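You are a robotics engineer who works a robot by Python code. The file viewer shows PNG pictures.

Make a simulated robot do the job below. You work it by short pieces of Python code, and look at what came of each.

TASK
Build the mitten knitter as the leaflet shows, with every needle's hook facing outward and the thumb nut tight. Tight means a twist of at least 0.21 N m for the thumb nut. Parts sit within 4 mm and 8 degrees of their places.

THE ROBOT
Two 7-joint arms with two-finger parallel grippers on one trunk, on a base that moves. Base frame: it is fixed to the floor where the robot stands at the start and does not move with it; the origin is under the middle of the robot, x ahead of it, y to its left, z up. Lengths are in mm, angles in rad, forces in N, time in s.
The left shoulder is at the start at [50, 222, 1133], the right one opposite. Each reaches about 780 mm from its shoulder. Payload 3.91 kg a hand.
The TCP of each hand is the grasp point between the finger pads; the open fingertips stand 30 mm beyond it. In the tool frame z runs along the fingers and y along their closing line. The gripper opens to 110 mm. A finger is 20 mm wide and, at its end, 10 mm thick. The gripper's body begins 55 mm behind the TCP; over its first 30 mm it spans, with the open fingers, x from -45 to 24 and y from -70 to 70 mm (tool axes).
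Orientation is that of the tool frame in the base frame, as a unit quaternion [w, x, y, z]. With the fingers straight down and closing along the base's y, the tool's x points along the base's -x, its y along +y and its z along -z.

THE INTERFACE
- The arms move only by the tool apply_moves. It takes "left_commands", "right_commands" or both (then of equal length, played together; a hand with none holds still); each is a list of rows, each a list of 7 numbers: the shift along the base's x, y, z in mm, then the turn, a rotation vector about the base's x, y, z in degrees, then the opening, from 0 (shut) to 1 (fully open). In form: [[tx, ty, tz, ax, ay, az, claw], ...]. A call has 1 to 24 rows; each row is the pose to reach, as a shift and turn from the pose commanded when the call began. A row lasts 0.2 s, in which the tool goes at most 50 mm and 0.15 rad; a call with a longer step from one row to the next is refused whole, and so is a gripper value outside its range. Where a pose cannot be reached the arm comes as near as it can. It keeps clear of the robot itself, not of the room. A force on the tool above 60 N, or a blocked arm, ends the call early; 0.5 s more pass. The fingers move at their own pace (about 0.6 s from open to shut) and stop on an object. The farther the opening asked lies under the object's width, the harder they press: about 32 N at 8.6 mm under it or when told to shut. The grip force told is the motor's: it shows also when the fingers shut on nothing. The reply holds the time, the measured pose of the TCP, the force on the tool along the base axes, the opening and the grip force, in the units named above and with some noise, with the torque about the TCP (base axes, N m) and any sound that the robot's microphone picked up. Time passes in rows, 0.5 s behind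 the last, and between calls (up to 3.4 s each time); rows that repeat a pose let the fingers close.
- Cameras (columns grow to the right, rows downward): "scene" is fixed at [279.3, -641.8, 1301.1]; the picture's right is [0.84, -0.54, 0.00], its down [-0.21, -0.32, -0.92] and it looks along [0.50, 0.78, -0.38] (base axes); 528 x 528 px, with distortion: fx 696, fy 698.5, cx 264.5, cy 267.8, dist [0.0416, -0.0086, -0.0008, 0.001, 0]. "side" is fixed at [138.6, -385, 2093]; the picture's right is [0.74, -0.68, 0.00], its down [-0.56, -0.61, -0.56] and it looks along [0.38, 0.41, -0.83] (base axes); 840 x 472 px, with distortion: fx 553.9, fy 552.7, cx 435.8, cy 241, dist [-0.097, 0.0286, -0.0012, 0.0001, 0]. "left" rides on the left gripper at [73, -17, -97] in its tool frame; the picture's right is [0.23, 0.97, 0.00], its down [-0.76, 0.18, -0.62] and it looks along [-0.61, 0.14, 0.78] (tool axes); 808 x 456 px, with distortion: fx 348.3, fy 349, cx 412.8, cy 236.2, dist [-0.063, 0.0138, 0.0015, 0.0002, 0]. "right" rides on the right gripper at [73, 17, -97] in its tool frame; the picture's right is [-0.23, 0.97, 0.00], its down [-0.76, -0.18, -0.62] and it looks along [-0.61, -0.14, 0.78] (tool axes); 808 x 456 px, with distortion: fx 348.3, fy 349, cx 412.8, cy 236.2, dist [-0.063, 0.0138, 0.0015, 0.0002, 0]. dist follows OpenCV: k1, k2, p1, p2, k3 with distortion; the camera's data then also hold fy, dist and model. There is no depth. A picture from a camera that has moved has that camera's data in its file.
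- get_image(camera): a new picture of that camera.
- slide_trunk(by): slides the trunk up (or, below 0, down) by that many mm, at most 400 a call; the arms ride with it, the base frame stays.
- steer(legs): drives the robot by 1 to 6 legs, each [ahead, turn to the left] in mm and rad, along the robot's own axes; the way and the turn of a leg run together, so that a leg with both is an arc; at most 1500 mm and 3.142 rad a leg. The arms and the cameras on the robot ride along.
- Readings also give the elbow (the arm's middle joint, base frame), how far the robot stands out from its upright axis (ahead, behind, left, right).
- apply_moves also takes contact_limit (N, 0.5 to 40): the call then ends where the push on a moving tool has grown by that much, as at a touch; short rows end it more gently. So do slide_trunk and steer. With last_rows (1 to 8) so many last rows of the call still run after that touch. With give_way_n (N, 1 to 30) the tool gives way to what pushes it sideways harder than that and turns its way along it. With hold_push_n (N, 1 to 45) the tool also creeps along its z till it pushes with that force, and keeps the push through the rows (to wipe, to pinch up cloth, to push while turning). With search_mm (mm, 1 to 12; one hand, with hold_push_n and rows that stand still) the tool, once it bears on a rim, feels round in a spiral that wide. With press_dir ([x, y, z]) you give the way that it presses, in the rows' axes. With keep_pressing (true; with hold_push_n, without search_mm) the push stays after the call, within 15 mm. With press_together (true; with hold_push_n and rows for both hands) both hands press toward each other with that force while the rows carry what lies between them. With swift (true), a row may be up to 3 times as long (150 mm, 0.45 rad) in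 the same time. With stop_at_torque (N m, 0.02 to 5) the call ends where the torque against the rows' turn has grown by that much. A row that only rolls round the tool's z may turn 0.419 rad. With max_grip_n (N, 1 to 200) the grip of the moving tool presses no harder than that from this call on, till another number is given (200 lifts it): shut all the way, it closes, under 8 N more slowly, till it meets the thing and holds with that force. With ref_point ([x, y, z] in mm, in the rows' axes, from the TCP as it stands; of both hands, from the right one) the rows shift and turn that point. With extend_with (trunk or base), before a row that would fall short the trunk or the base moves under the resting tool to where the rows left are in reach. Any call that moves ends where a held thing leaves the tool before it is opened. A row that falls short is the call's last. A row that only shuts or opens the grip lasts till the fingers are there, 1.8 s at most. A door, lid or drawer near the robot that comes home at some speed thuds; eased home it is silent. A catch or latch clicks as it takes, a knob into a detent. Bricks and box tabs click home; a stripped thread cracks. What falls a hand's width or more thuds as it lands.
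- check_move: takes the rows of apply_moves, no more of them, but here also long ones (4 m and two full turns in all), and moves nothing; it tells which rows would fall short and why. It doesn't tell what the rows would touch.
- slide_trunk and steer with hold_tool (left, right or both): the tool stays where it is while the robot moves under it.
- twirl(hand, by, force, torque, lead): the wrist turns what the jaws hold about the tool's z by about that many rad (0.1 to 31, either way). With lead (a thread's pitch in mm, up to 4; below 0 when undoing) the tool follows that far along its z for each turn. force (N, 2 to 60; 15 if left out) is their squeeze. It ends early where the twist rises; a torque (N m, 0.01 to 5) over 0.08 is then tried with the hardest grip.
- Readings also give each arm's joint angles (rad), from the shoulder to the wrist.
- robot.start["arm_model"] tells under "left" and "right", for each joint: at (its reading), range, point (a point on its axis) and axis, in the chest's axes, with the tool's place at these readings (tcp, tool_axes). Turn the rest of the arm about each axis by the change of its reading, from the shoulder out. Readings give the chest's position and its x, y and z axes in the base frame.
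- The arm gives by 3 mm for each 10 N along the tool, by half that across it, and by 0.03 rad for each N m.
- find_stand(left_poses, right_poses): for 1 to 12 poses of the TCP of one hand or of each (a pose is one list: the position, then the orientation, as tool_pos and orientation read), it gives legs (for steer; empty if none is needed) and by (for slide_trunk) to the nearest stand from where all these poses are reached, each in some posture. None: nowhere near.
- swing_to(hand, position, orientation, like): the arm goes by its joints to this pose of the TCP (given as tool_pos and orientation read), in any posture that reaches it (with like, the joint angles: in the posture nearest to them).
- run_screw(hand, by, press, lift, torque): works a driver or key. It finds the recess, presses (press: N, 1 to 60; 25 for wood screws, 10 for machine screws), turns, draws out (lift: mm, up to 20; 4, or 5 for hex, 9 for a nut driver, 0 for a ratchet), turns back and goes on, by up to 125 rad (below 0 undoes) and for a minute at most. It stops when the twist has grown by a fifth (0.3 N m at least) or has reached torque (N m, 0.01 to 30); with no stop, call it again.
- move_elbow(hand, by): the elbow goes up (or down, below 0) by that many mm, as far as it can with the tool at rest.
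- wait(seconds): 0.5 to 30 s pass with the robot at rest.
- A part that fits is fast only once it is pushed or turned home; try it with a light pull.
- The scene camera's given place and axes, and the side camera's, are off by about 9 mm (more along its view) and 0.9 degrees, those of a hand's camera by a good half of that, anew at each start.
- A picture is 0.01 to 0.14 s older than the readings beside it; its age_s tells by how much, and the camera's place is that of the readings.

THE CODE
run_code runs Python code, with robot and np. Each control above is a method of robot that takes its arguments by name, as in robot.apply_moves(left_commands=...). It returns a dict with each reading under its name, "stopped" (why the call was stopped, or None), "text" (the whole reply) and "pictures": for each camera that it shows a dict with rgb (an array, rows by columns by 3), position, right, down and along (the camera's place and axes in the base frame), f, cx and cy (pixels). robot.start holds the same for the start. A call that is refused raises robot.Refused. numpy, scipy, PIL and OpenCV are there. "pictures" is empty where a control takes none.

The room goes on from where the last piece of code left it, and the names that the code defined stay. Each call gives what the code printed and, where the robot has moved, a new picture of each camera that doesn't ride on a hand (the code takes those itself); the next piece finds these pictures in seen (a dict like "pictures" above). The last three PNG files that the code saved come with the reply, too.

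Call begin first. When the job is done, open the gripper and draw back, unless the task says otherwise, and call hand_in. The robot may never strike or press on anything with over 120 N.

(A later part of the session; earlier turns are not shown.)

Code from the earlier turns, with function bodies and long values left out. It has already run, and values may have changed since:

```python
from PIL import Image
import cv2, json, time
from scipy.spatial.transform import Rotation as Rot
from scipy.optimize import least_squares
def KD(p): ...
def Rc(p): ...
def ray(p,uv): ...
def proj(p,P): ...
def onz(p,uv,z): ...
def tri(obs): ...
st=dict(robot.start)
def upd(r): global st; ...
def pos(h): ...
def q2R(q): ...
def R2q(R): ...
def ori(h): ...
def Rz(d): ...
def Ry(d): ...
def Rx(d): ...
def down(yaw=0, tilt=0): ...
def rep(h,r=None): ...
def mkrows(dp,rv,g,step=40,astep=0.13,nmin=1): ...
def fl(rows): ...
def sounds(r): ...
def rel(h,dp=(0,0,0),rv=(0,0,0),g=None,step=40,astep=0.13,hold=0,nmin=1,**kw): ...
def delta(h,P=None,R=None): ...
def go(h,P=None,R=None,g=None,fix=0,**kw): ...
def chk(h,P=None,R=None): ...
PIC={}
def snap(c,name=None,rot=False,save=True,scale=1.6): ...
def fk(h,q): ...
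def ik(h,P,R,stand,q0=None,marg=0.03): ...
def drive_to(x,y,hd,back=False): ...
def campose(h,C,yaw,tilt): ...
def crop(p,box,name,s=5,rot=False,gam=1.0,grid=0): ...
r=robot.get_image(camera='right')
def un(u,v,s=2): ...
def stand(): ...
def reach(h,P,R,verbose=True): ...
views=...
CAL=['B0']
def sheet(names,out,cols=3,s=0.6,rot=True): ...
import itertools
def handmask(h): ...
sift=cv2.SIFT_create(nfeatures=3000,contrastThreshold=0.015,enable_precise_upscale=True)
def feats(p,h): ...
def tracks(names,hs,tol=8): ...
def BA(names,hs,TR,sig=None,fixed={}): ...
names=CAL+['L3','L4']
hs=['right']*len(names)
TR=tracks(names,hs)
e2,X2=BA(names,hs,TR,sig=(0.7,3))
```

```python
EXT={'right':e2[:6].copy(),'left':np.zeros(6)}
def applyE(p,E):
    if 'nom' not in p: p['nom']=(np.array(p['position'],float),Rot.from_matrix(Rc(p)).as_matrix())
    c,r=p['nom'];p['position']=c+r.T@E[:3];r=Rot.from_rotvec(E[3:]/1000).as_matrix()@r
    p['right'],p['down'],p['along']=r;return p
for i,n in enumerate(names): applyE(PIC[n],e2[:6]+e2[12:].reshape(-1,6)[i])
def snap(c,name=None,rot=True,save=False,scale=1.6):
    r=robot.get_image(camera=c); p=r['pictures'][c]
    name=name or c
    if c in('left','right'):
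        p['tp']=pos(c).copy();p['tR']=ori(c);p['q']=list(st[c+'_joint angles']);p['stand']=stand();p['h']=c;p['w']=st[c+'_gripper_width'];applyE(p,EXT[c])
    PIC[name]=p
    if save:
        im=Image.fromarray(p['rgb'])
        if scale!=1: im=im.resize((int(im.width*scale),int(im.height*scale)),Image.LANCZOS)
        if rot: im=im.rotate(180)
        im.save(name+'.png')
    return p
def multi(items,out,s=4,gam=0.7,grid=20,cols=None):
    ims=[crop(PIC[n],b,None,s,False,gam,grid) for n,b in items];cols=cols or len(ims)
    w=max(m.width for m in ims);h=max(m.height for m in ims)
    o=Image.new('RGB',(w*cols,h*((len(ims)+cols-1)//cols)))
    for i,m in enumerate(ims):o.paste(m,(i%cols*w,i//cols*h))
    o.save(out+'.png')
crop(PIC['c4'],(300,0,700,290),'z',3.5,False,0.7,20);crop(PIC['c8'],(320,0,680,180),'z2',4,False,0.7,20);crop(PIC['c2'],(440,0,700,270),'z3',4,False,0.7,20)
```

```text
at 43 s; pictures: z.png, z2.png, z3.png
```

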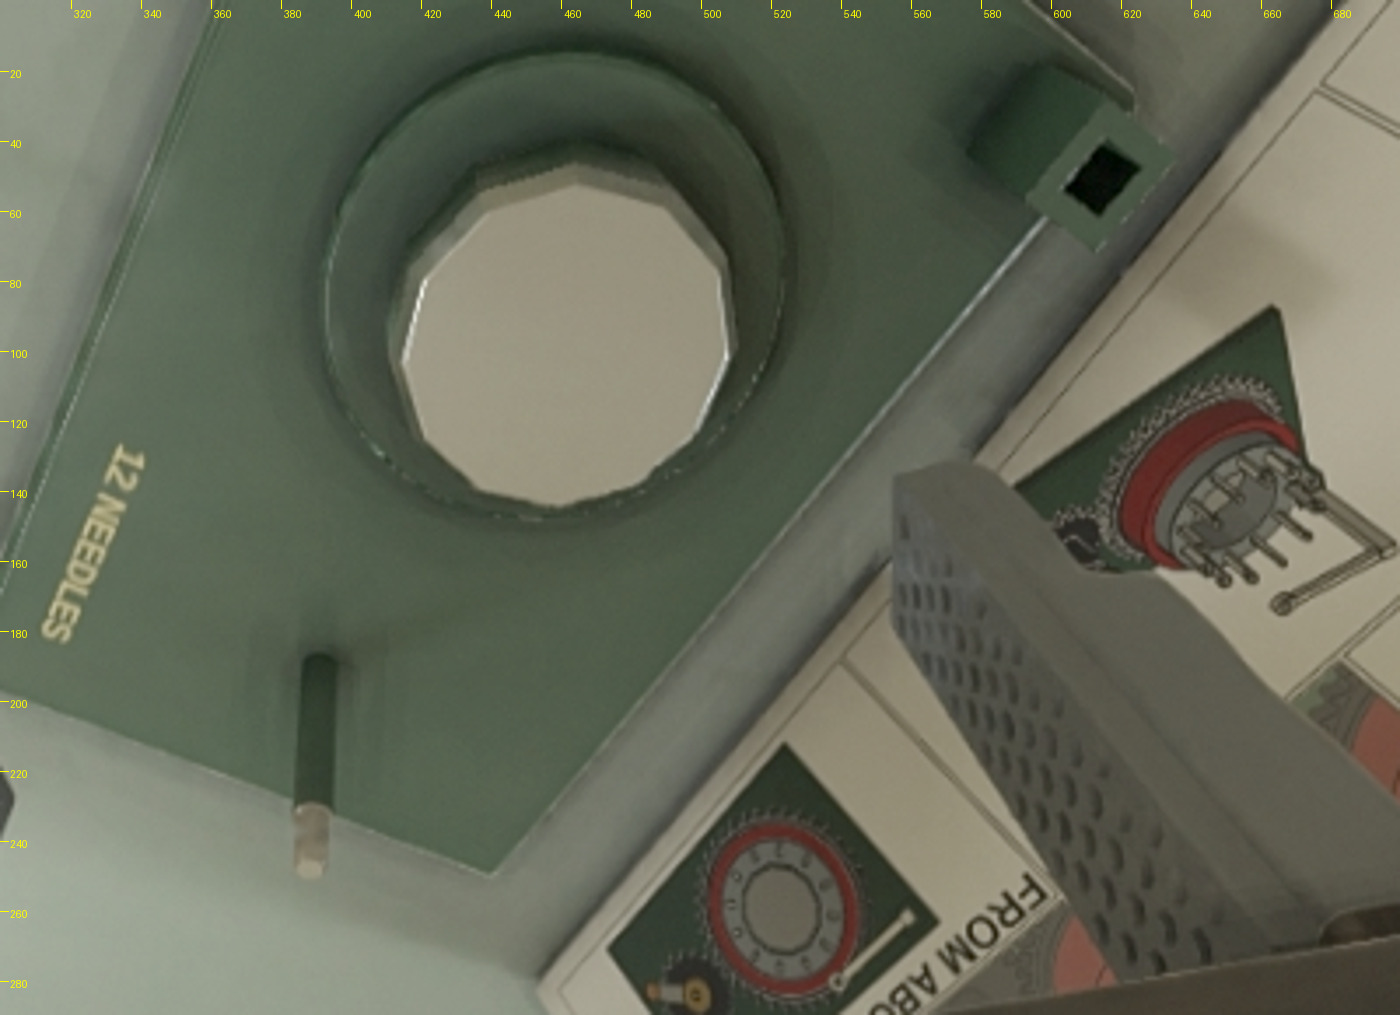

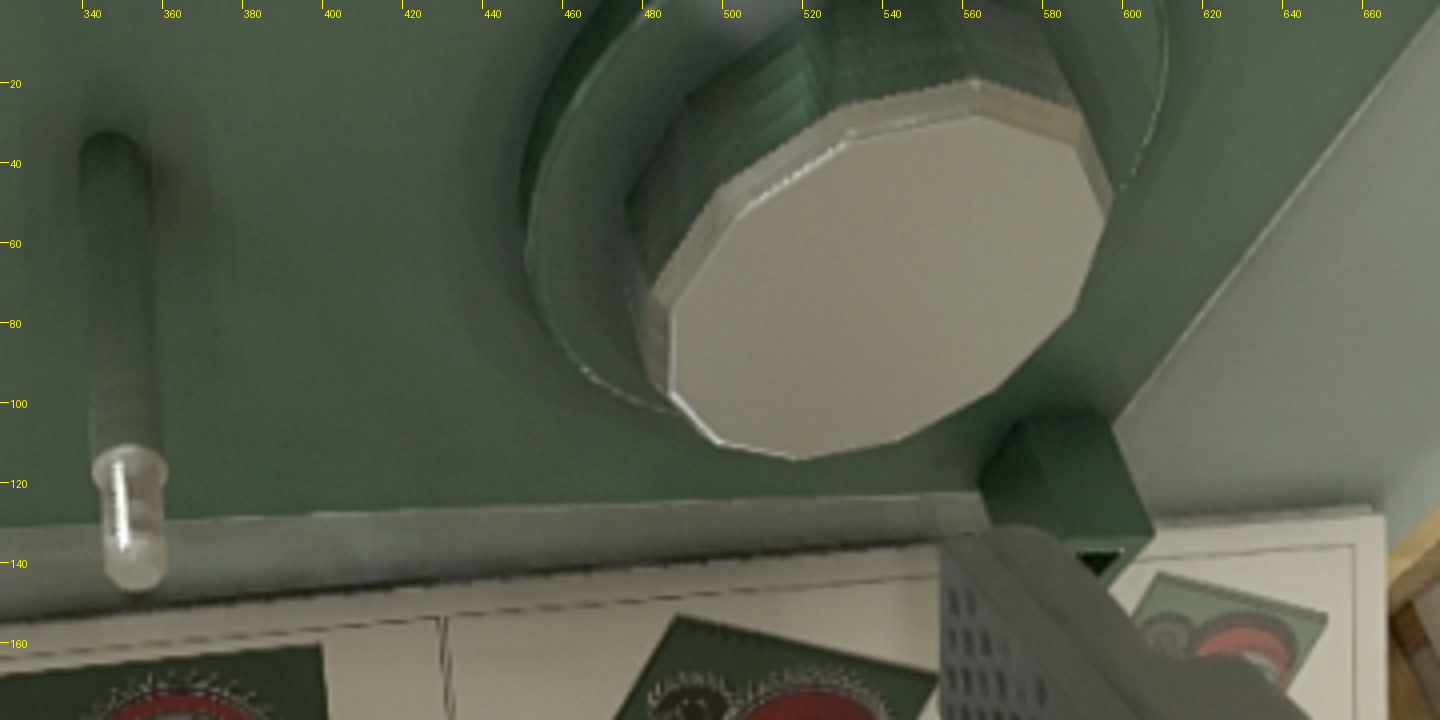

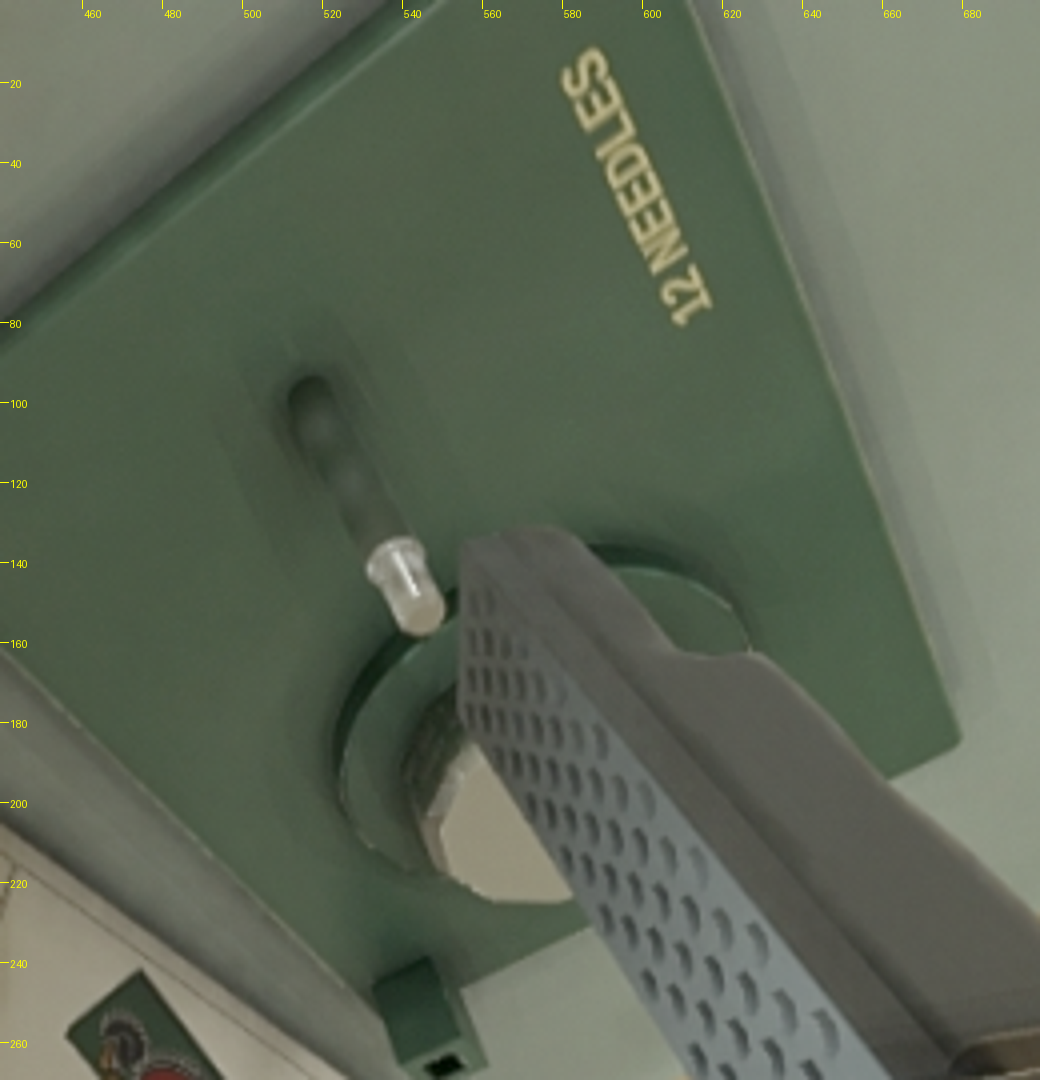

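```python
def cp(x,y,b,s): return (b[0]+x/s-0.5,b[1]+y/s-0.5)
A=lambda x,y:(PIC['c4'],cp(x,y,(300,0),3.5));B=lambda x,y:(PIC['c8'],cp(x,y,(320,0),4));C=lambda x,y:(PIC['c2'],cp(x,y,(440,0),4))
h1=[A(*a) for a in [(575,184),(667,208),(719,275),(728,357),(696,432),(637,486),(556,507),(476,492),(422,438),(406,362),(426,281),(490,211)]]
h2=[B(*a) for a in [(975,115),(1073,147),(1106,220),(1076,310),(997,390),(900,440),(800,459),(719,443),(673,393),(673,305),(738,217),(848,143)]]
def fitcirc(obs,x0,z=None):
    def f(x):
        zz=x[2] if z is None else z
        return [np.linalg.norm(onz(p,uv,zz)[:2]-x[:2])-x[3] for p,uv in obs]+[1e-4*(x[2]-x0[2])]
    s=least_squares(f,np.array(x0,float));x=s.x
    if z is not None:x[2]=z
    return x,np.std(s.fun).round(2)
x,s=fitcirc(h1+h2,[760,600,790,30]);print('hub',x,s)
print([round(np.degrees(np.arctan2(*(onz(p,uv,x[2])[:2]-x[:2])[::-1]))%30,1) for p,uv in h1+h2])
print('step',fitcirc([A(*a) for a in [(570,53),(715,105),(782,280),(752,395),(680,475),(540,517),(385,460),(326,290),(370,130),(450,75)]]+[B(*a) for a in [(645,15),(570,120),(527,260),(590,375),(665,410),(1120,190),(1166,70)]],[760,600,770,45]))
print('shaft top',tri([A(310,868),B(135,572),C(420,613)]))
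print('shaft shoulder',tri([A(313,815),B(130,470),C(397,565)]))
print('shaft foot',tri([A(319,667),B(114,162),C(313,400)]))
print('socket',tri([A(1102,178),C(446,1068)]))
print('corner FR',tri([A(492,876),(PIC['B0'],un(922,519))]))
zb=761
for n,o in [('FR',A(492,876)),('FL',A(1134,103)),('NL',C(961,741)),('NR',(PIC['B0'],un(1056,900)))]: print(n,onz(*o,zb))
```

```text
hub [758.61 630.28 851.72  32.91] 0.36
[np.float64(29.1), np.float64(27.5), np.float64(27.6), np.float64(27.8), np.float64(28.5), np.float64(29.7), np.float64(28.4), np.float64(27.1), np.float64(27.3), np.float64(27.8), np.float64(28.3), np.float64(27.4), np.float64(29.5), np.float64(29.1), np.float64(29.4), np.float64(28.9), np.float64(28.0), np.float64(28.5), np.float64(27.9), np.float64(28.0), np.float64(28.7), np.float64(25.8), np.float64(27.4), np.float64(28.7)]
step (array([758.47, 630.74, 826.7 ,  49.96]), np.float64(1.0))
shaft top (array([755.68, 516.25, 894.37]), [0.2, 0.17, 0.17])
shaft shoulder (array([755.37, 517.21, 878.19]), [0.33, 0.6, 0.65])
shaft foot (array([755.05, 517.3 , 818.62]), [0.17, 0.16, 0.21])
socket (array([830.34, 706.16, 850.14]), [0.08, 0.08])
corner FR (array([842.03, 461.26, 811.15]), [0.61, 0.61])
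FR [871.86 418.25 761.  ]
FL [879.26 724.88 761.  ]
NL [662.69 802.8  761.  ]
NR [667.86 452.92 761.  ]
at 43 s; pictures: none, as the robot has not moved
```

```python
zb=817.5
for n,o in [('FR',A(492,876)),('FL',A(1134,103)),('NL',C(961,741)),('NR',(PIC['B0'],un(1056,900)))]: print(n,onz(*o,zb))
go('right',[760,300,1040],down(0))
views=[([720,130,1020],down(-10,0)),([790,60,1000],down(-40,0)),([740,-40,1020],down(-20,0)),([700,-110,1030],down(-20,5)),([560,100,1000],down(-10,15)),([560,-80,1000],down(-10,15))]
TN=[]
for i,(P,R) in enumerate(views):
    if reach('right',P,R):
        go('right',P,R,hold=4);snap('right',f't{i}');TN.append(f't{i}')
sheet(TN,'z',2,1.0,rot=False)
```

```text
FR [839.05 466.45 817.5 ]
FL [845.18 720.6  817.5 ]
NL [675.25 724.22 817.5 ]
NR [667.96 472.15 817.5 ]
NOT in reach [ 560  100 1000] right hand would fall short: row 1 (row 1: joint 4 at its end (1 is at the shoulder); short by 22.0 mm and 0.017 rad; the last pose is in reach with the trunk moved by -50.0 mm; with extend_with the robot looks for a place from which the rows are in reach)
NOT in reach [ 560  -80 1000] right hand would fall short: row 1 (row 1: joint 2, 7 at its end (1 is at the shoulder); short by 24.0 mm and 0.052 rad; another posture of the arm reaches the last pose; with extend_with the robot looks for a place from which the rows are in reach)
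at 52 s; pictures: scene, side, z.png
```

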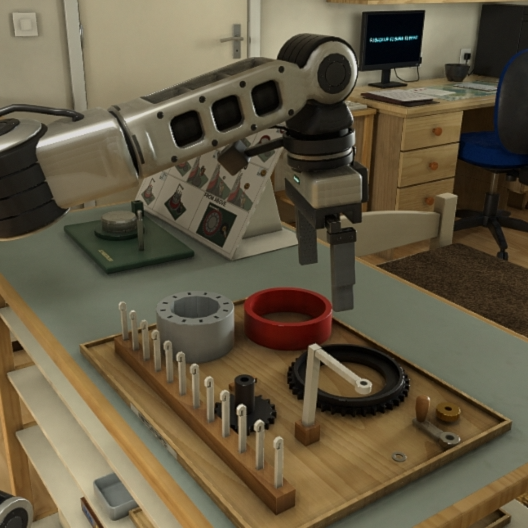

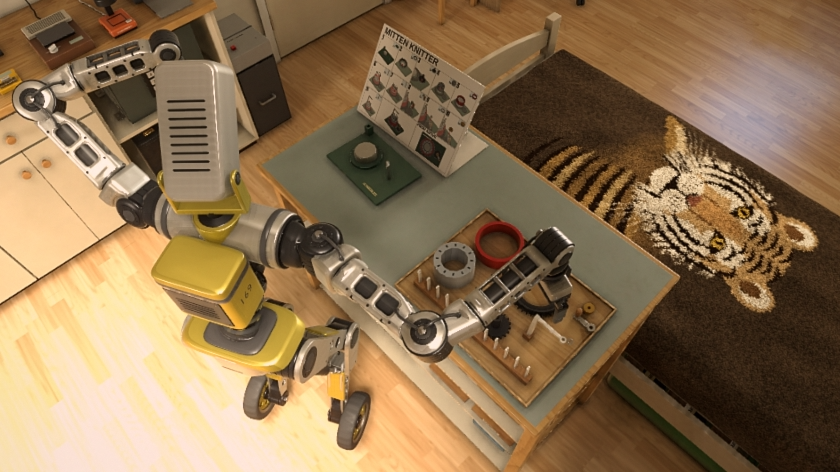

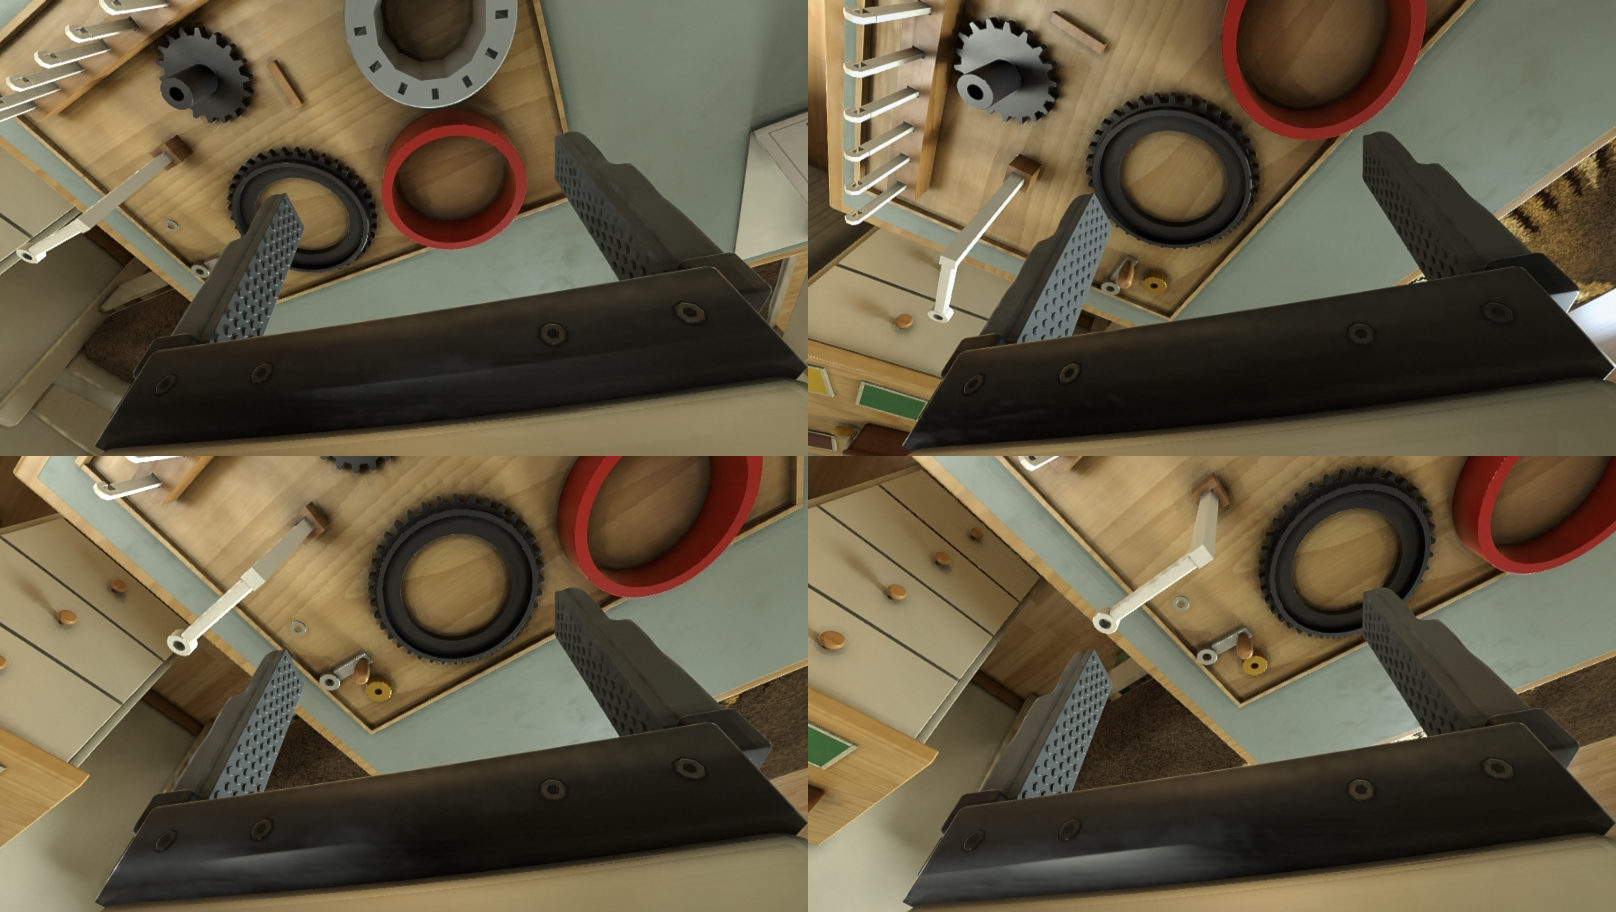

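```python
crop(PIC['t0'],(130,0,550,280),'z',3.5,False,0.6,20);crop(PIC['t1'],(20,0,480,330),'z2',3.3,False,0.6,20);crop(PIC['t2'],(150,0,570,280),'z3',3.5,False,0.6,20)
```

```text
at 52 s; pictures: z.png, z2.png, z3.png
```

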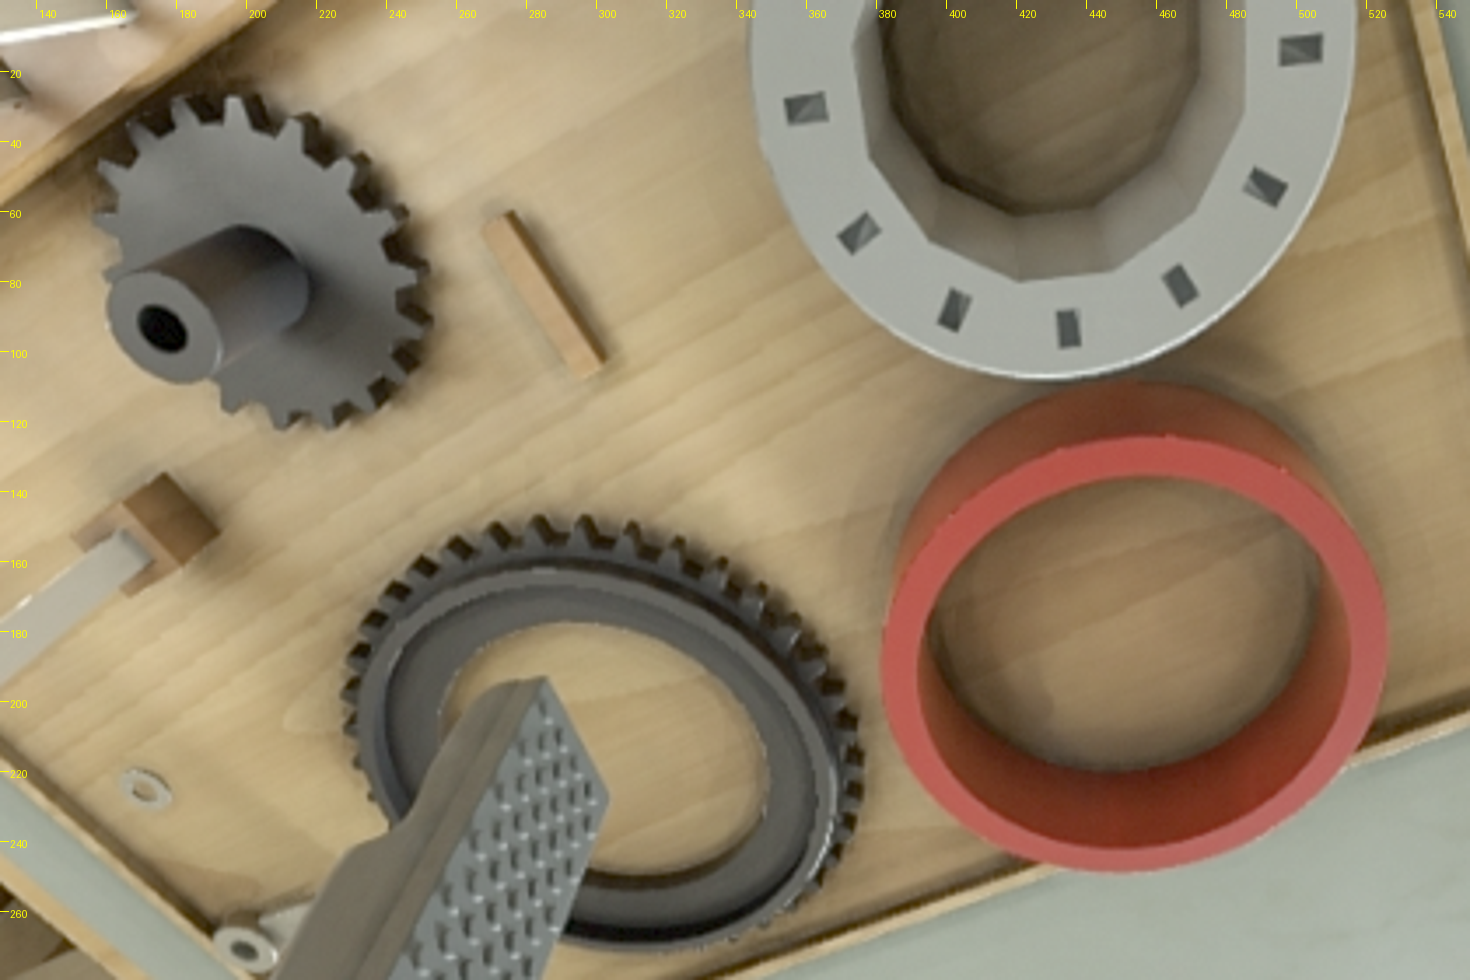

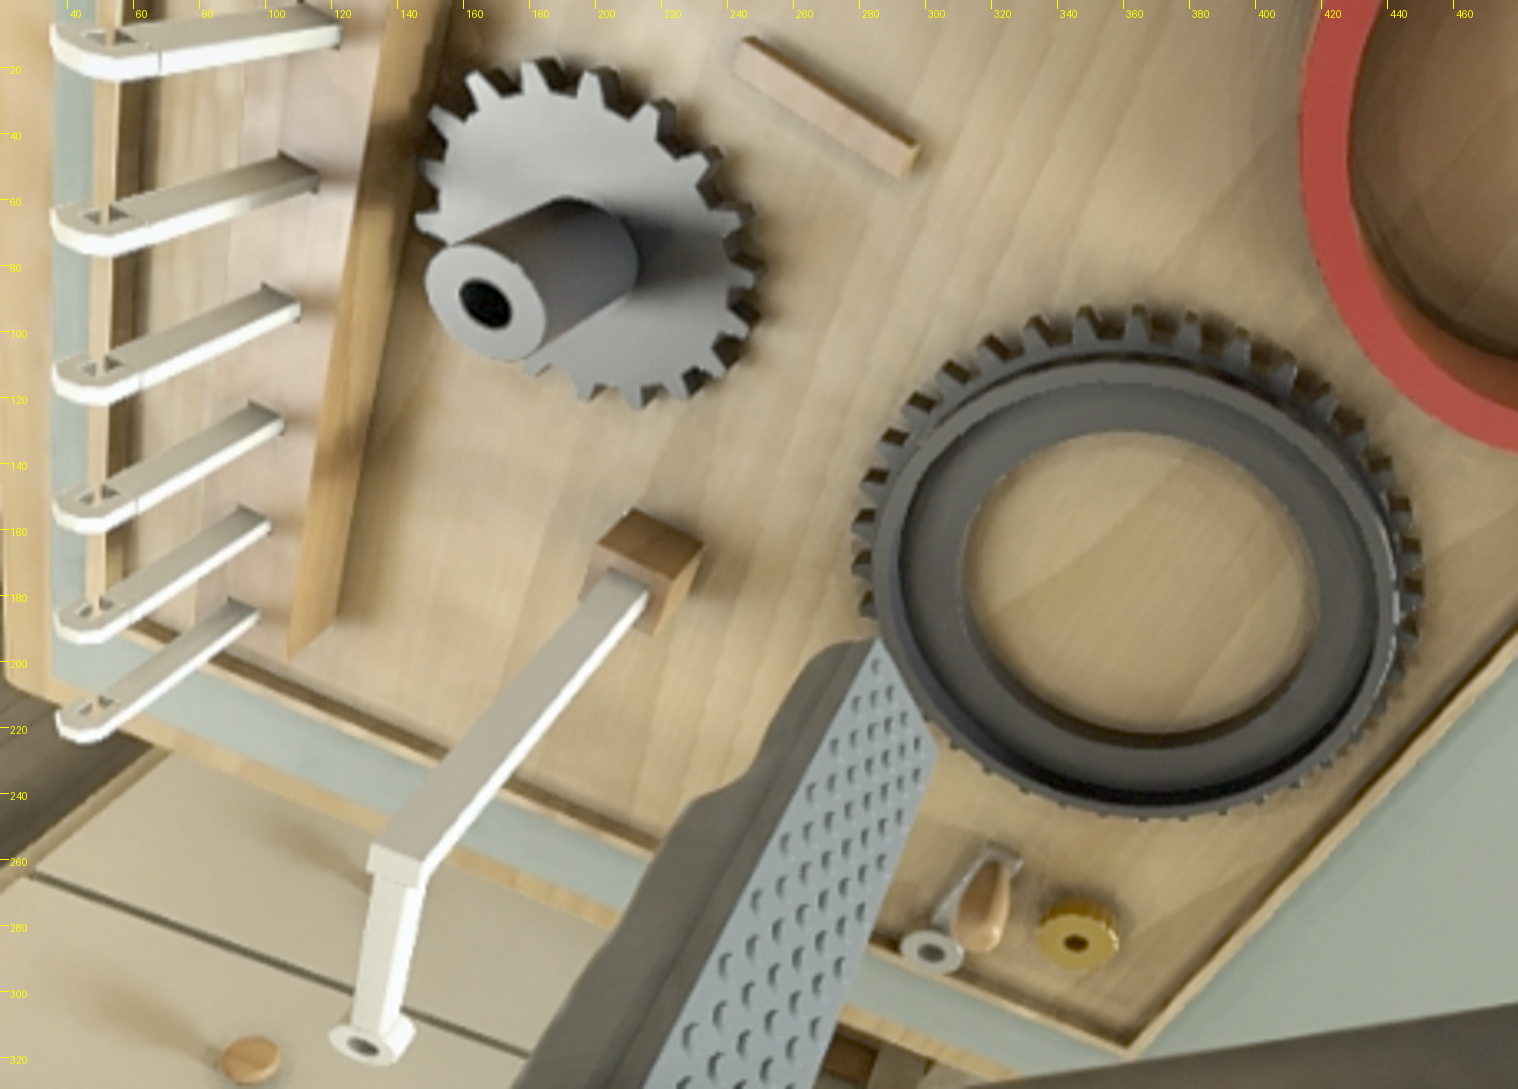

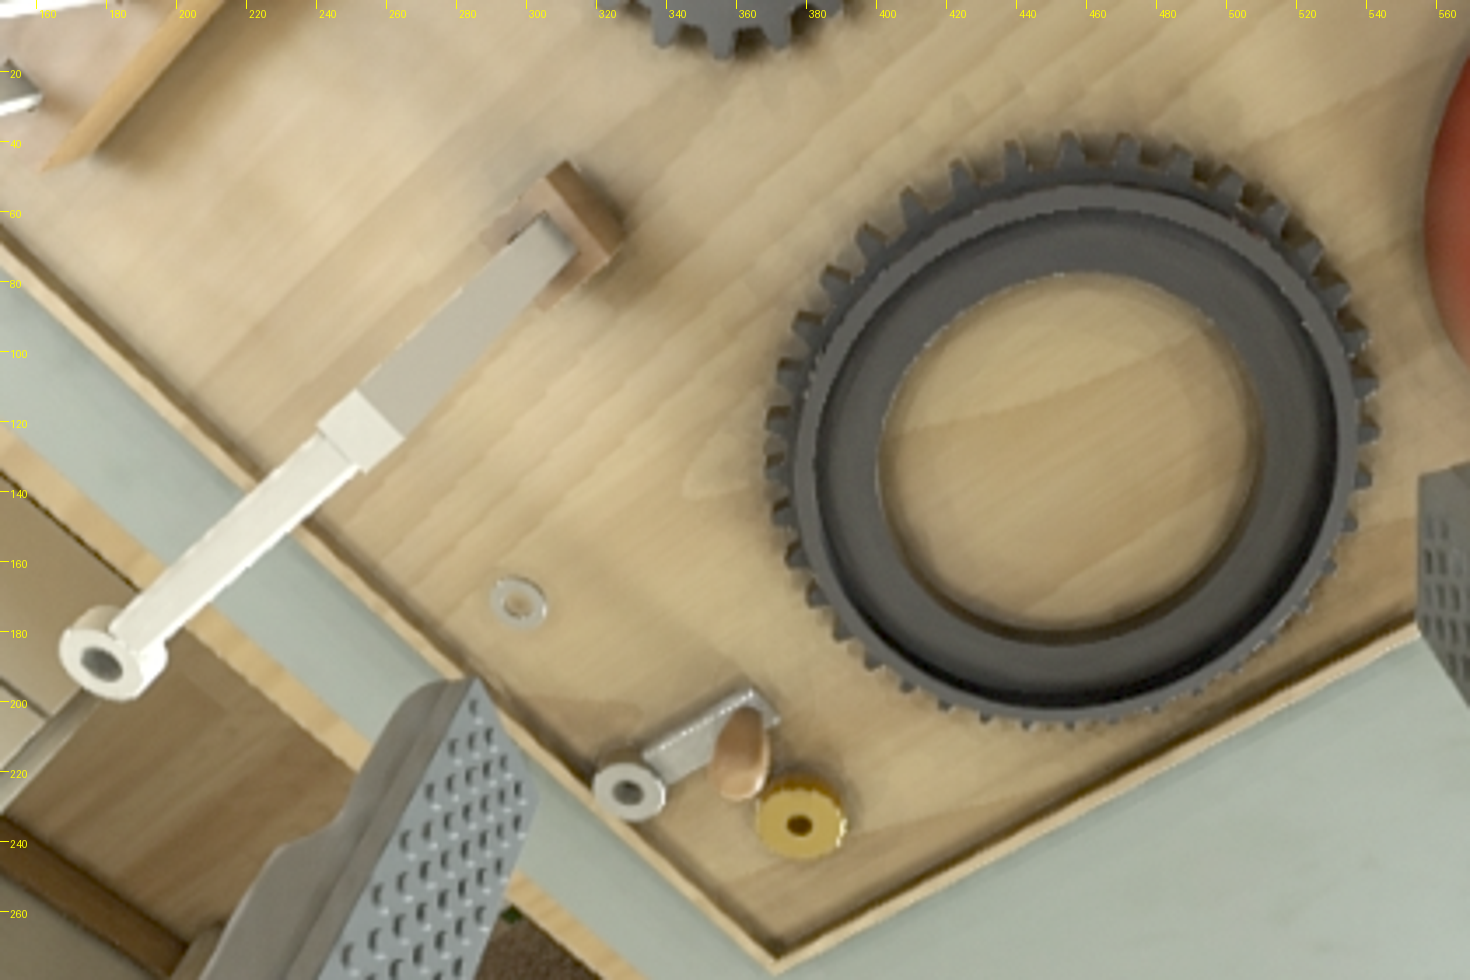

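```python
A=lambda x,y:(PIC['t0'],cp(x,y,(130,0),3.5));B=lambda x,y:(PIC['t1'],cp(x,y,(20,0),3.3));C=lambda x,y:(PIC['t2'],cp(x,y,(150,0),3.5))
L=lambda f,l:[f(*a) for a in l]
print('ring bore top',fitcirc(L(A,[(570,621),(680,655),(768,775),(735,850),(650,875),(470,655)])+L(B,[(1125,431),(1250,475),(1322,595),(1280,700),(1165,734),(1040,700),(961,570),(1010,470)])+L(C,[(1080,271),(1215,323),(1268,440),(1210,570),(1050,632),(925,580),(877,470),(940,335)]),[800,-50,820,50]))
print('ring rim inner top',fitcirc(L(B,[(1110,380),(1300,445),(1380,590),(1310,755),(1160,806),(1000,760),(898,570),(960,440)])+L(C,[(1090,207),(1270,275),(1337,440),(1260,625),(1060,708),(870,640),(814,470),(900,285)])+L(A,[(560,586),(720,635),(818,790),(670,943),(387,700)]),[800,-50,830,66]))
print('ring rim outer top',fitcirc(L(B,[(1110,360),(1310,425),(1400,590),(1160,817),(876,570),(945,425)])+L(C,[(1090,183),(1285,257),(1357,440),(1060,722),(795,470),(885,270)])+L(A,[(545,567),(730,615),(840,790),(670,952),(362,700)]),[800,-50,830,70]))
print('ring tooth tips',fitcirc(L(B,[(1137,318),(1187,324),(1086,319),(1036,328),(855,528),(855,568),(1411,508),(1420,551)])+L(C,[(1068,137),(1124,139),(1014,147),(768,413),(767,460),(1378,382),(1378,432)])+L(A,[(582,522),(536,522),(630,527)]),[800,-50,820,80]))
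print('red outer',fitcirc(L(A,[(1150,434),(1300,480),(1387,640),(1320,790),(1120,872),(950,800),(881,670),(960,510)])+L(B,[(1300,130),(1325,280),(1410,395),(1510,450)]),[810,110,860,60]))
print('red inner',fitcirc(L(A,[(1150,476),(1290,520),(1352,650),(1290,780),(1120,848),(975,785),(917,670),(985,535)])+L(B,[(1347,130),(1370,265),(1440,365),(1510,400)]),[810,110,860,60]))
print('pinion top',tri([A(163,328),B(486,303)]))
print('pinion boss',fitcirc(L(A,[(106,320),(145,271),(205,305),(222,355),(185,382),(130,360)])+L(B,[(426,285),(468,243),(530,275),(546,325),(510,360),(450,335)]),[650,-40,860,12]))
print('pinion teeth',fitcirc(L(A,[(228,98),(175,100),(287,119),(338,161),(412,265),(417,325),(332,427),(281,428),(94,218)])+L(B,[(527,63),(585,72),(470,73),(648,104),(755,273),(640,407),(585,400),(416,220),(418,165)]),[650,-40,825,42]))
print('washer',tri([A(146,789),C(520,602)]),'nut',tri([B(1076,942),C(799,824)]),'crank boss',tri([A(243,949),B(931,951),C(627,792)]))
print('guide eye',tri([B(362,1046),C(101,660)]),'guide top',tri([B(398,865),C(361,430)]))
print('wood',tri([A(497,228),B(742,55)]),tri([A(594,368),B(903,163)]))
```

```text
ring bore top (array([805.74, -38.39, 811.57,  49.66]), np.float64(1.35))
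ring rim inner top (array([807.42, -39.72, 820.6 ,  67.29]), np.float64(0.84))
ring rim outer top (array([807.42, -39.31, 819.89,  72.53]), np.float64(0.47))
ring tooth tips (array([806.41, -39.43, 811.47,  80.12]), np.float64(0.37))
red outer (array([820.86, 125.55, 848.15,  64.99]), np.float64(0.73))
red inner (array([818.93, 126.03, 851.52,  55.08]), np.float64(0.63))
pinion top (array([649.25, -31.57, 860.24]), [0.21, 0.21])
pinion boss (array([649.4 , -31.54, 860.24,  11.91]), np.float64(0.34))
pinion teeth (array([649.46, -31.21, 818.75,  37.99]), np.float64(0.62))
washer (array([ 755.48, -190.27,  806.78]), [0.12, 0.12]) nut (array([ 858.17, -166.02,  817.58]), [0.11, 0.11]) crank boss (array([ 819.65, -204.36,  815.07]), [0.18, 0.52, 0.36])
guide eye (array([ 690.15, -192.65,  926.6 ]), [0.11, 0.11]) guide top (array([ 687.88, -116.45,  929.69]), [0.33, 0.33])
wood (array([664.98,  27.45, 817.71]), [0.28, 0.28]) (array([702.16,  27.38, 813.92]), [0.43, 0.43])
at 52 s; pictures: none, as the robot has not moved
```

```python
from PIL import ImageDraw
from scipy.ndimage import map_coordinates,gaussian_filter
def circ(c,r,n=120,a0=0,a1=360,R=None):
    a=np.radians(np.linspace(a0,a1,n));P=np.c_[r*np.cos(a),r*np.sin(a),0*a]
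    return np.array(c,float)+(P if R is None else R.apply(P))
def over(p,curves,box=None,s=3,name='z',gam=0.65,pts=[],grid=20,dots=True):
    if box is None:
        uv=np.vstack([proj(p,c) for c in curves]);H,W=p['rgb'].shape[:2]
        box=(int(max(0,uv[:,0].min()-15)),int(max(0,uv[:,1].min()-15)),int(min(W,uv[:,0].max()+15)),int(min(H,uv[:,1].max()+15)))
    im=crop(p,box,None,s,False,gam,grid);d=ImageDraw.Draw(im);cols=['cyan','magenta','yellow','lime','orange','blue']
    for i,c in enumerate(curves):
        uv=(proj(p,c)-box[:2]+0.5)*s
        if dots and len(uv)>15:
            for x,y in uv:d.ellipse([x-1,y-1,x+1,y+1],fill=cols[i%6])
        else:d.line([tuple(x) for x in uv],fill=cols[i%6])
    for q in pts:
        x,y=(np.array(q)-box[:2]+0.5)*s;d.ellipse([x-1.5,y-1.5,x+1.5,y+1.5],fill='red')
    if name:im.save(name+'.png')
    print('box',box,'s',s);return im
def ortho(p,c,z,half=60,res=0.15,name='z',gam=0.65,grid=10,circles=[]):
    n=int(2*half/res);g=(np.arange(n)+.5)*res-half
    Y,Xx=np.meshgrid(c[1]-g,c[0]-g)   # up = +x, left = +y
    Q=(np.c_[Xx.ravel(),Y.ravel(),np.full(n*n,z)]-p['position'])@Rc(p).T
    K,D=KD(p);x=Q[:,0]/Q[:,2];y=Q[:,1]/Q[:,2];r2=x*x+y*y;f=1+D[0]*r2+D[1]*r2*r2
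    u=K[0,0]*(x*f+2*D[2]*x*y+D[3]*(r2+2*x*x))+K[0,2];v=K[1,1]*(y*f+D[2]*(r2+2*y*y)+2*D[3]*x*y)+K[1,2]
    a=cv2.remap(p['rgb'],u.reshape(n,n).astype(np.float32),v.reshape(n,n).astype(np.float32),cv2.INTER_CUBIC)
    im=Image.fromarray((255*(a/255.)**gam).astype(np.uint8));d=ImageDraw.Draw(im)
    if grid:
        for k in range(int(np.ceil((c[1]-half)/grid)*grid),int(c[1]+half),grid):
            x=(c[1]-k+half)/res;d.line([(x,0),(x,8)],fill='yellow');d.text((x+2,8),str(k),fill='yellow')
        for k in range(int(np.ceil((c[0]-half)/grid)*grid),int(c[0]+half),grid):
            y=(c[0]-k+half)/res;d.line([(0,y),(8,y)],fill='yellow');d.text((10,y-4),str(k),fill='yellow')
    for cv in circles:
        for P in cv:
            x=(c[1]-P[1]+half)/res;y=(c[0]-P[0]+half)/res;d.ellipse([x-1,y-1,x+1,y+1],fill='cyan')
    if name:im.save(name+'.png')
    return im
def W(mm): return mm/110.
go('right',[740,-30,1030],down(-90),g=W(16));rep('right');print(st['right_joint angles'],st['right_elbow'])
go('right',[737,-39,900],down(-90),hold=4);rep('right');print(st['right_joint angles'],st['right_elbow'])
p=snap('right','r0')
over(p,[circ([807.3,-39.4,820],72.5),circ([807.3,-39.4,820],67.3),circ([807.3,-39.4,812],50.5),circ([807.3,-39.4,812],80)],(0,0,808,456),2)
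```

```text
right t 54.3 pos [ 743.   -32.2 1031.3] z [-0.003, -0.003, -1.0] yaw -90.2 F [0.1, 0.0, -1.2] T [-0.04, 0.0, 0.0] w 16.3 gf 0.1 stop None
[1.299, 1.909, -1.089, 1.45, -1.508, 1.806, -1.456] [462.8, -43.3, 1154.3]
right t 56.0 pos [733.9 -38.3 900.1] z [-0.006, 0.003, -1.0] yaw -90.2 F [-0.4, -0.2, 1.0] T [0.0, 0.0, -0.01] w 16.3 gf 0.2 stop None
[1.363, 1.941, -1.59, 1.511, -1.48, 1.368, -1.464] [454.0, -46.1, 1143.8]
box (0, 0, 808, 456) s 2
at 56 s; pictures: scene, side, z.png
```

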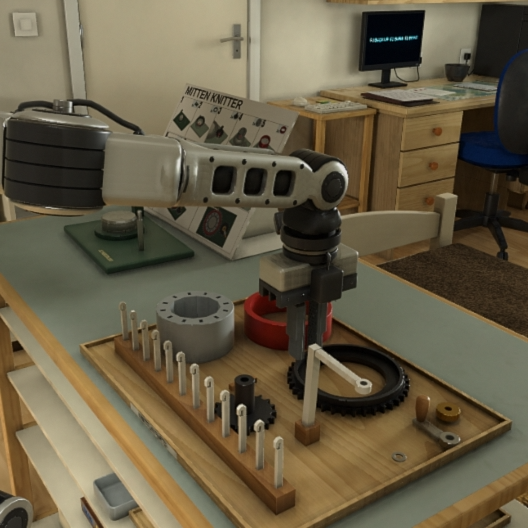

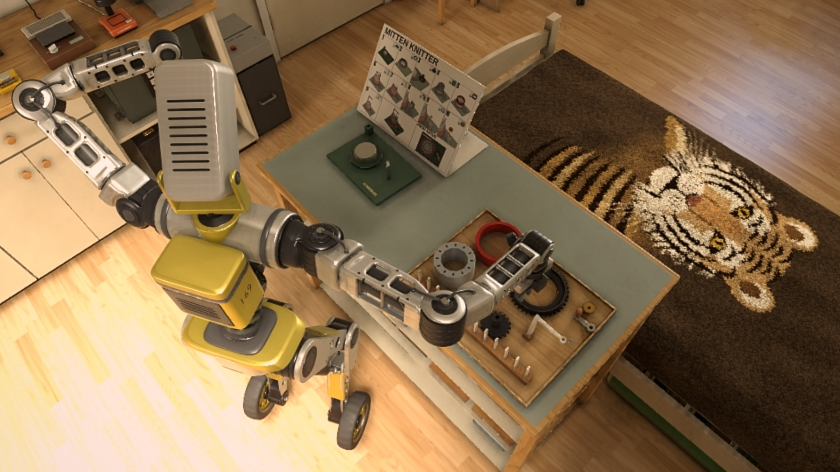

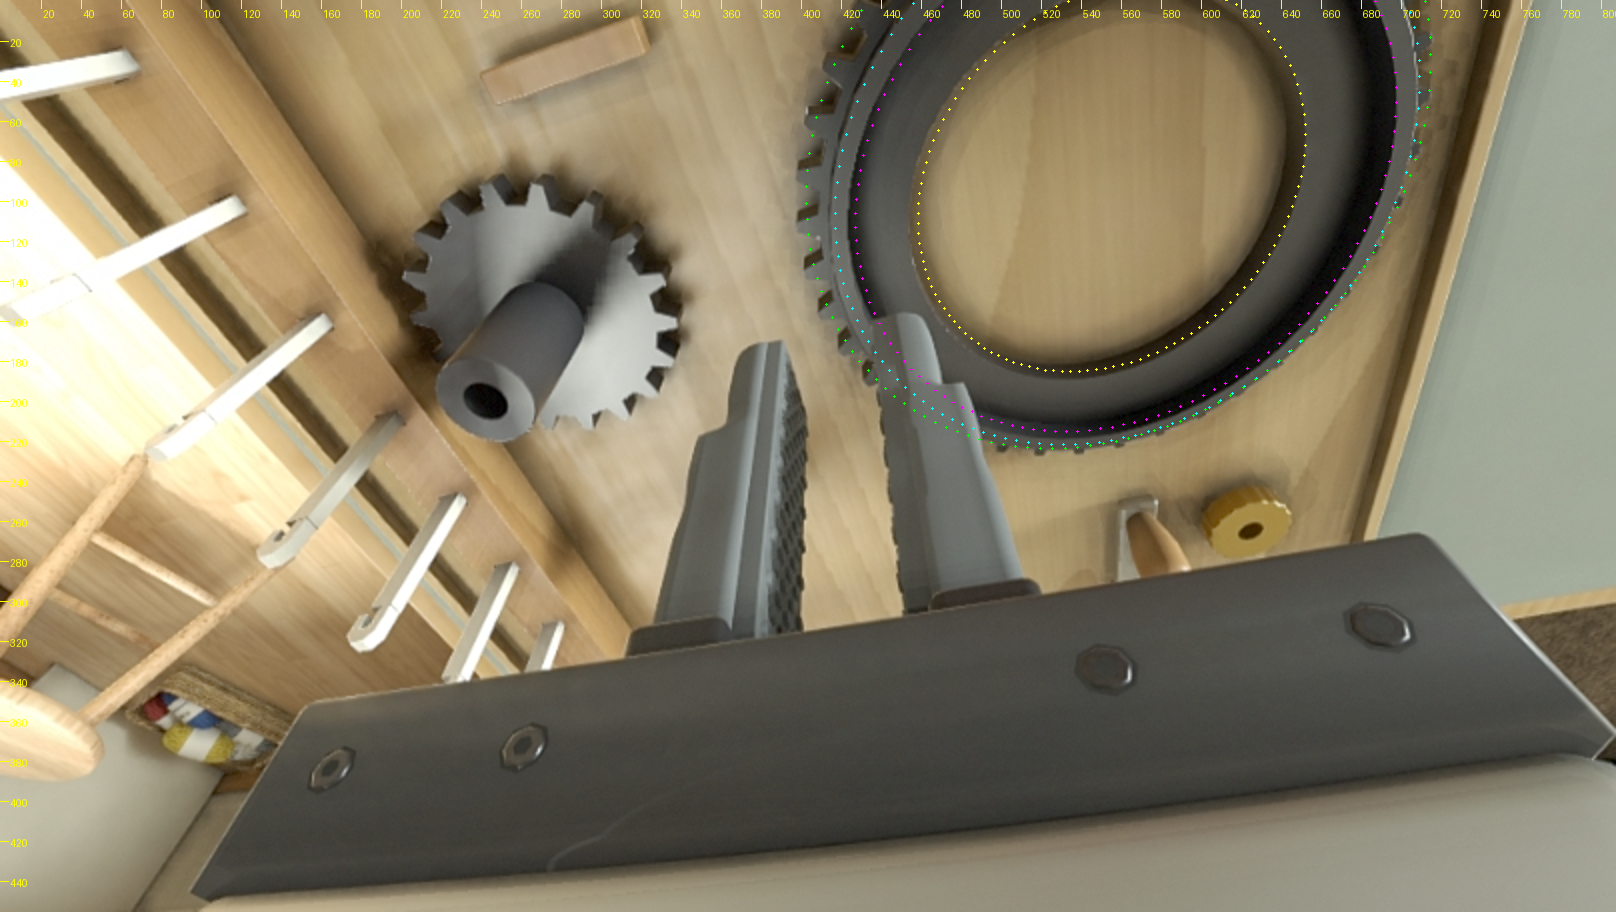

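```python
def toolframe(p):
    # tool pose implied by the picture's (corrected) camera pose
    h=p.get('h','right');c,r=TC[h];R=Rc(p).T@r;return p['position']-R@c,Rot.from_matrix(R)
def nomTC(h):
    out=[]
    for p in PIC.values():
        if 'nom' in p and p.get('h')==h:
            R=p['tR'].as_matrix();out.append((R.T@(p['nom'][0]-p['tp']),p['nom'][1]@R))
    return np.median([o[0] for o in out],0),Rot.from_matrix(np.array([o[1] for o in out])).mean().as_matrix()
NTC={'right':nomTC('right')};print(NTC)
def mkTC(h):
    c,r=NTC[h];E=EXT[h];return c+r.T@E[:3],Rot.from_rotvec(E[3:]/1000).as_matrix()@r
TC={'right':mkTC('right')}
def toolcam(h):
    c,r=TC[h];p=PIC['r0'];return dict(position=c,right=r[0],down=r[1],along=r[2],f=p['f'],fy=p['fy'],cx=p['cx'],cy=p['cy'],dist=p['dist'])
tc=toolcam('right')
def fing(w,s): return np.array([[10,s*w/2,-20],[10,s*w/2,30],[-10,s*w/2,30],[-10,s*w/2,-20]],float)
a=over({**tc,'rgb':PIC['r0']['rgb']},[fing(16.3,1),fing(16.3,-1)],(350,140,490,260),5,None)
b=over({**tc,'rgb':PIC['c7']['rgb']},[fing(110,1),fing(110,-1)],(530,115,630,235),5,None)
c=over({**tc,'rgb':PIC['c7']['rgb']},[fing(110,1),fing(110,-1)],(240,175,320,295),5,None)
def cat(ims,name='z',cols=None):
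    cols=cols or len(ims);rows=[ims[i:i+cols] for i in range(0,len(ims),cols)]
    o=Image.new('RGB',(max(sum(m.width for m in r) for r in rows),sum(max(m.height for m in r) for r in rows)));y=0
    for r in rows:
        x=0
        for m in r:o.paste(m,(x,y));x+=m.width
        y+=max(m.height for m in r)
    o.save(name+'.png')
cat([a,b,c])
Dd=lambda x,y:(PIC['r0'],cp(x,y,(0,0),2))
print('rim in',fitcirc(L(B,[(1110,380),(1300,445),(1380,590),(1310,755),(1160,806),(1000,760),(898,570),(960,440)])+L(C,[(1090,207),(1270,275),(1337,440),(1260,625),(1060,708),(870,640),(814,470),(900,285)])+L(Dd,[(930,2),(868,110),(849,215),(862,300),(980,418),(1075,435),(1250,385),(1370,215),(1397,80)]),[800,-50,830,66]))
print('pinion top',tri([A(163,328),B(486,303),Dd(485,400)]),'nut',tri([B(1076,942),C(799,824),Dd(1251,530)]))
```

```text
{'right': (array([ 72.86,  16.84, -97.52]), array([[-0.23,  0.97, -0.  ],
       [-0.76, -0.18, -0.62],
       [-0.61, -0.14,  0.78]]))}
box (350, 140, 490, 260) s 5
box (530, 115, 630, 235) s 5
box (240, 175, 320, 295) s 5
rim in (array([806.46, -39.39, 821.69,  67.59]), np.float64(1.27))
pinion top (array([649.18, -31.82, 860.11]), [0.08, 0.35, 0.27]) nut (array([ 857.74, -165.59,  818.45]), [0.39, 0.04, 0.36])
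at 56 s; pictures: z.png
```

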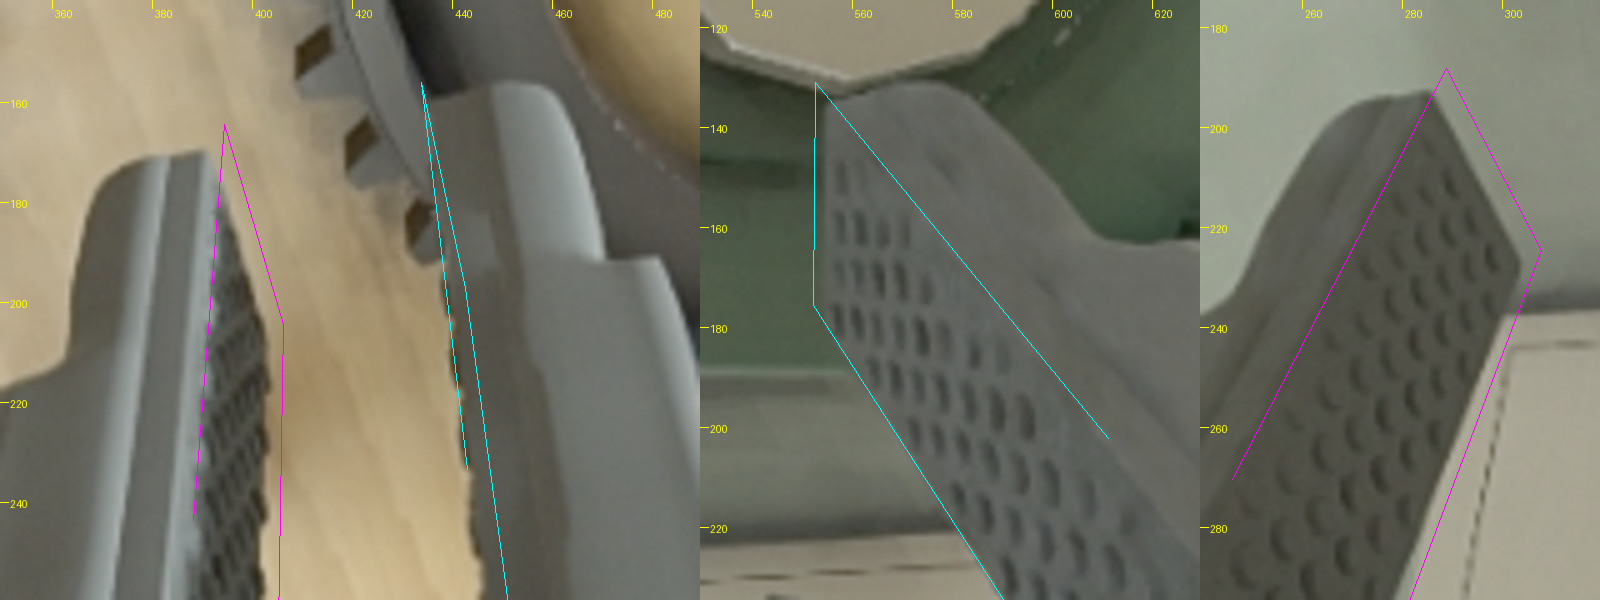

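```python
obs=[([10,55,30],(554.5,134.5)),([-10,55,30],(554.5,179)),([10,-55,30],(285.5,192.5)),([-10,-55,30],(303.5,228)),([10,-8.15,30],(390.5,169.5))]
s=least_squares(lambda x:np.concatenate([proj(tc,np.array(P)+x)[0]-uv for P,uv in obs]),np.zeros(3));print(s.x,s.fun)
def settle(h,n=3): return rel(h,hold=n-1)
def mv(h,P=None,R=None,g=None,tol=0.8,**kw):
    # coarse move, settle, then one or two slow corrections
    r=go(h,P,R,g,hold=3,**kw)
    for i in range(2):
        if r['stopped']:break
        dp,rv=delta(h,P,R)
        if np.linalg.norm(dp)>12: print('far off',dp);break
        if np.linalg.norm(dp)<tol and np.linalg.norm(rv)<0.008:break
        r=rel(h,dp*0.8,rv*0.5,hold=2)
    return r
def touch(h,dz,lim=3,step=2.5,**kw):
    return rel(h,(0,0,dz),step=step,contact_limit=lim,**kw)
mv('right',[736.5,-39.4,862],down(-90));rep('right')
r=touch('right',-28,3);rep('right');print(r['text'][-400:])
p=snap('right','r1');crop(p,(300,0,808,300),'z',3,False,0.65,20)
```

```text
[ 0.48 -0.65 -3.94] [-0.26 -0.37 -0.77  0.56 -1.19 -0.11  0.53  1.22  1.65 -1.13]
right t 58.3 pos [735.8 -40.9 861.7] z [0.004, -0.001, -1.0] yaw -90.1 F [-0.5, -0.7, 0.2] T [0.04, -0.01, -0.01] w 16.3 gf 0.1 stop None
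   >> stopped in row 9 (right hand): the force on the tool changed by as much as was asked; the commanded pose now lies on the row's line, as far along as the tool got
right t 60.7 pos [736.7 -41.3 845.4] z [0.004, -0.001, -1.0] yaw -90.1 F [-0.1, 0.4, -0.1] T [-0.01, -0.03, 0.03] w 16.3 gf 0.0 stop stopped in row 9 (right hand): the force on the tool changed by as much as was asked; the commanded pose now lies on the row's line, as far along as the tool got
(down, up): [-371.0, 111.0]
robot x, y, heading: [219.6, 407.6, 0.543]
stands out: [374.0, 293.0, 514.0, 698.0]
chest position: [220.7, 406.7, 1128.8]
chest axes: [[0.8554, 0.5179, 0.0], [-0.5179, 0.8554, -0.0001], [-0.0001, 0.0001, 1.0]]
stopped in row 9 (right hand): the force on the tool changed by as much as was asked; the commanded pose now lies on the row's line, as far along as the tool got
at 61 s; pictures: scene, side, z.png
```

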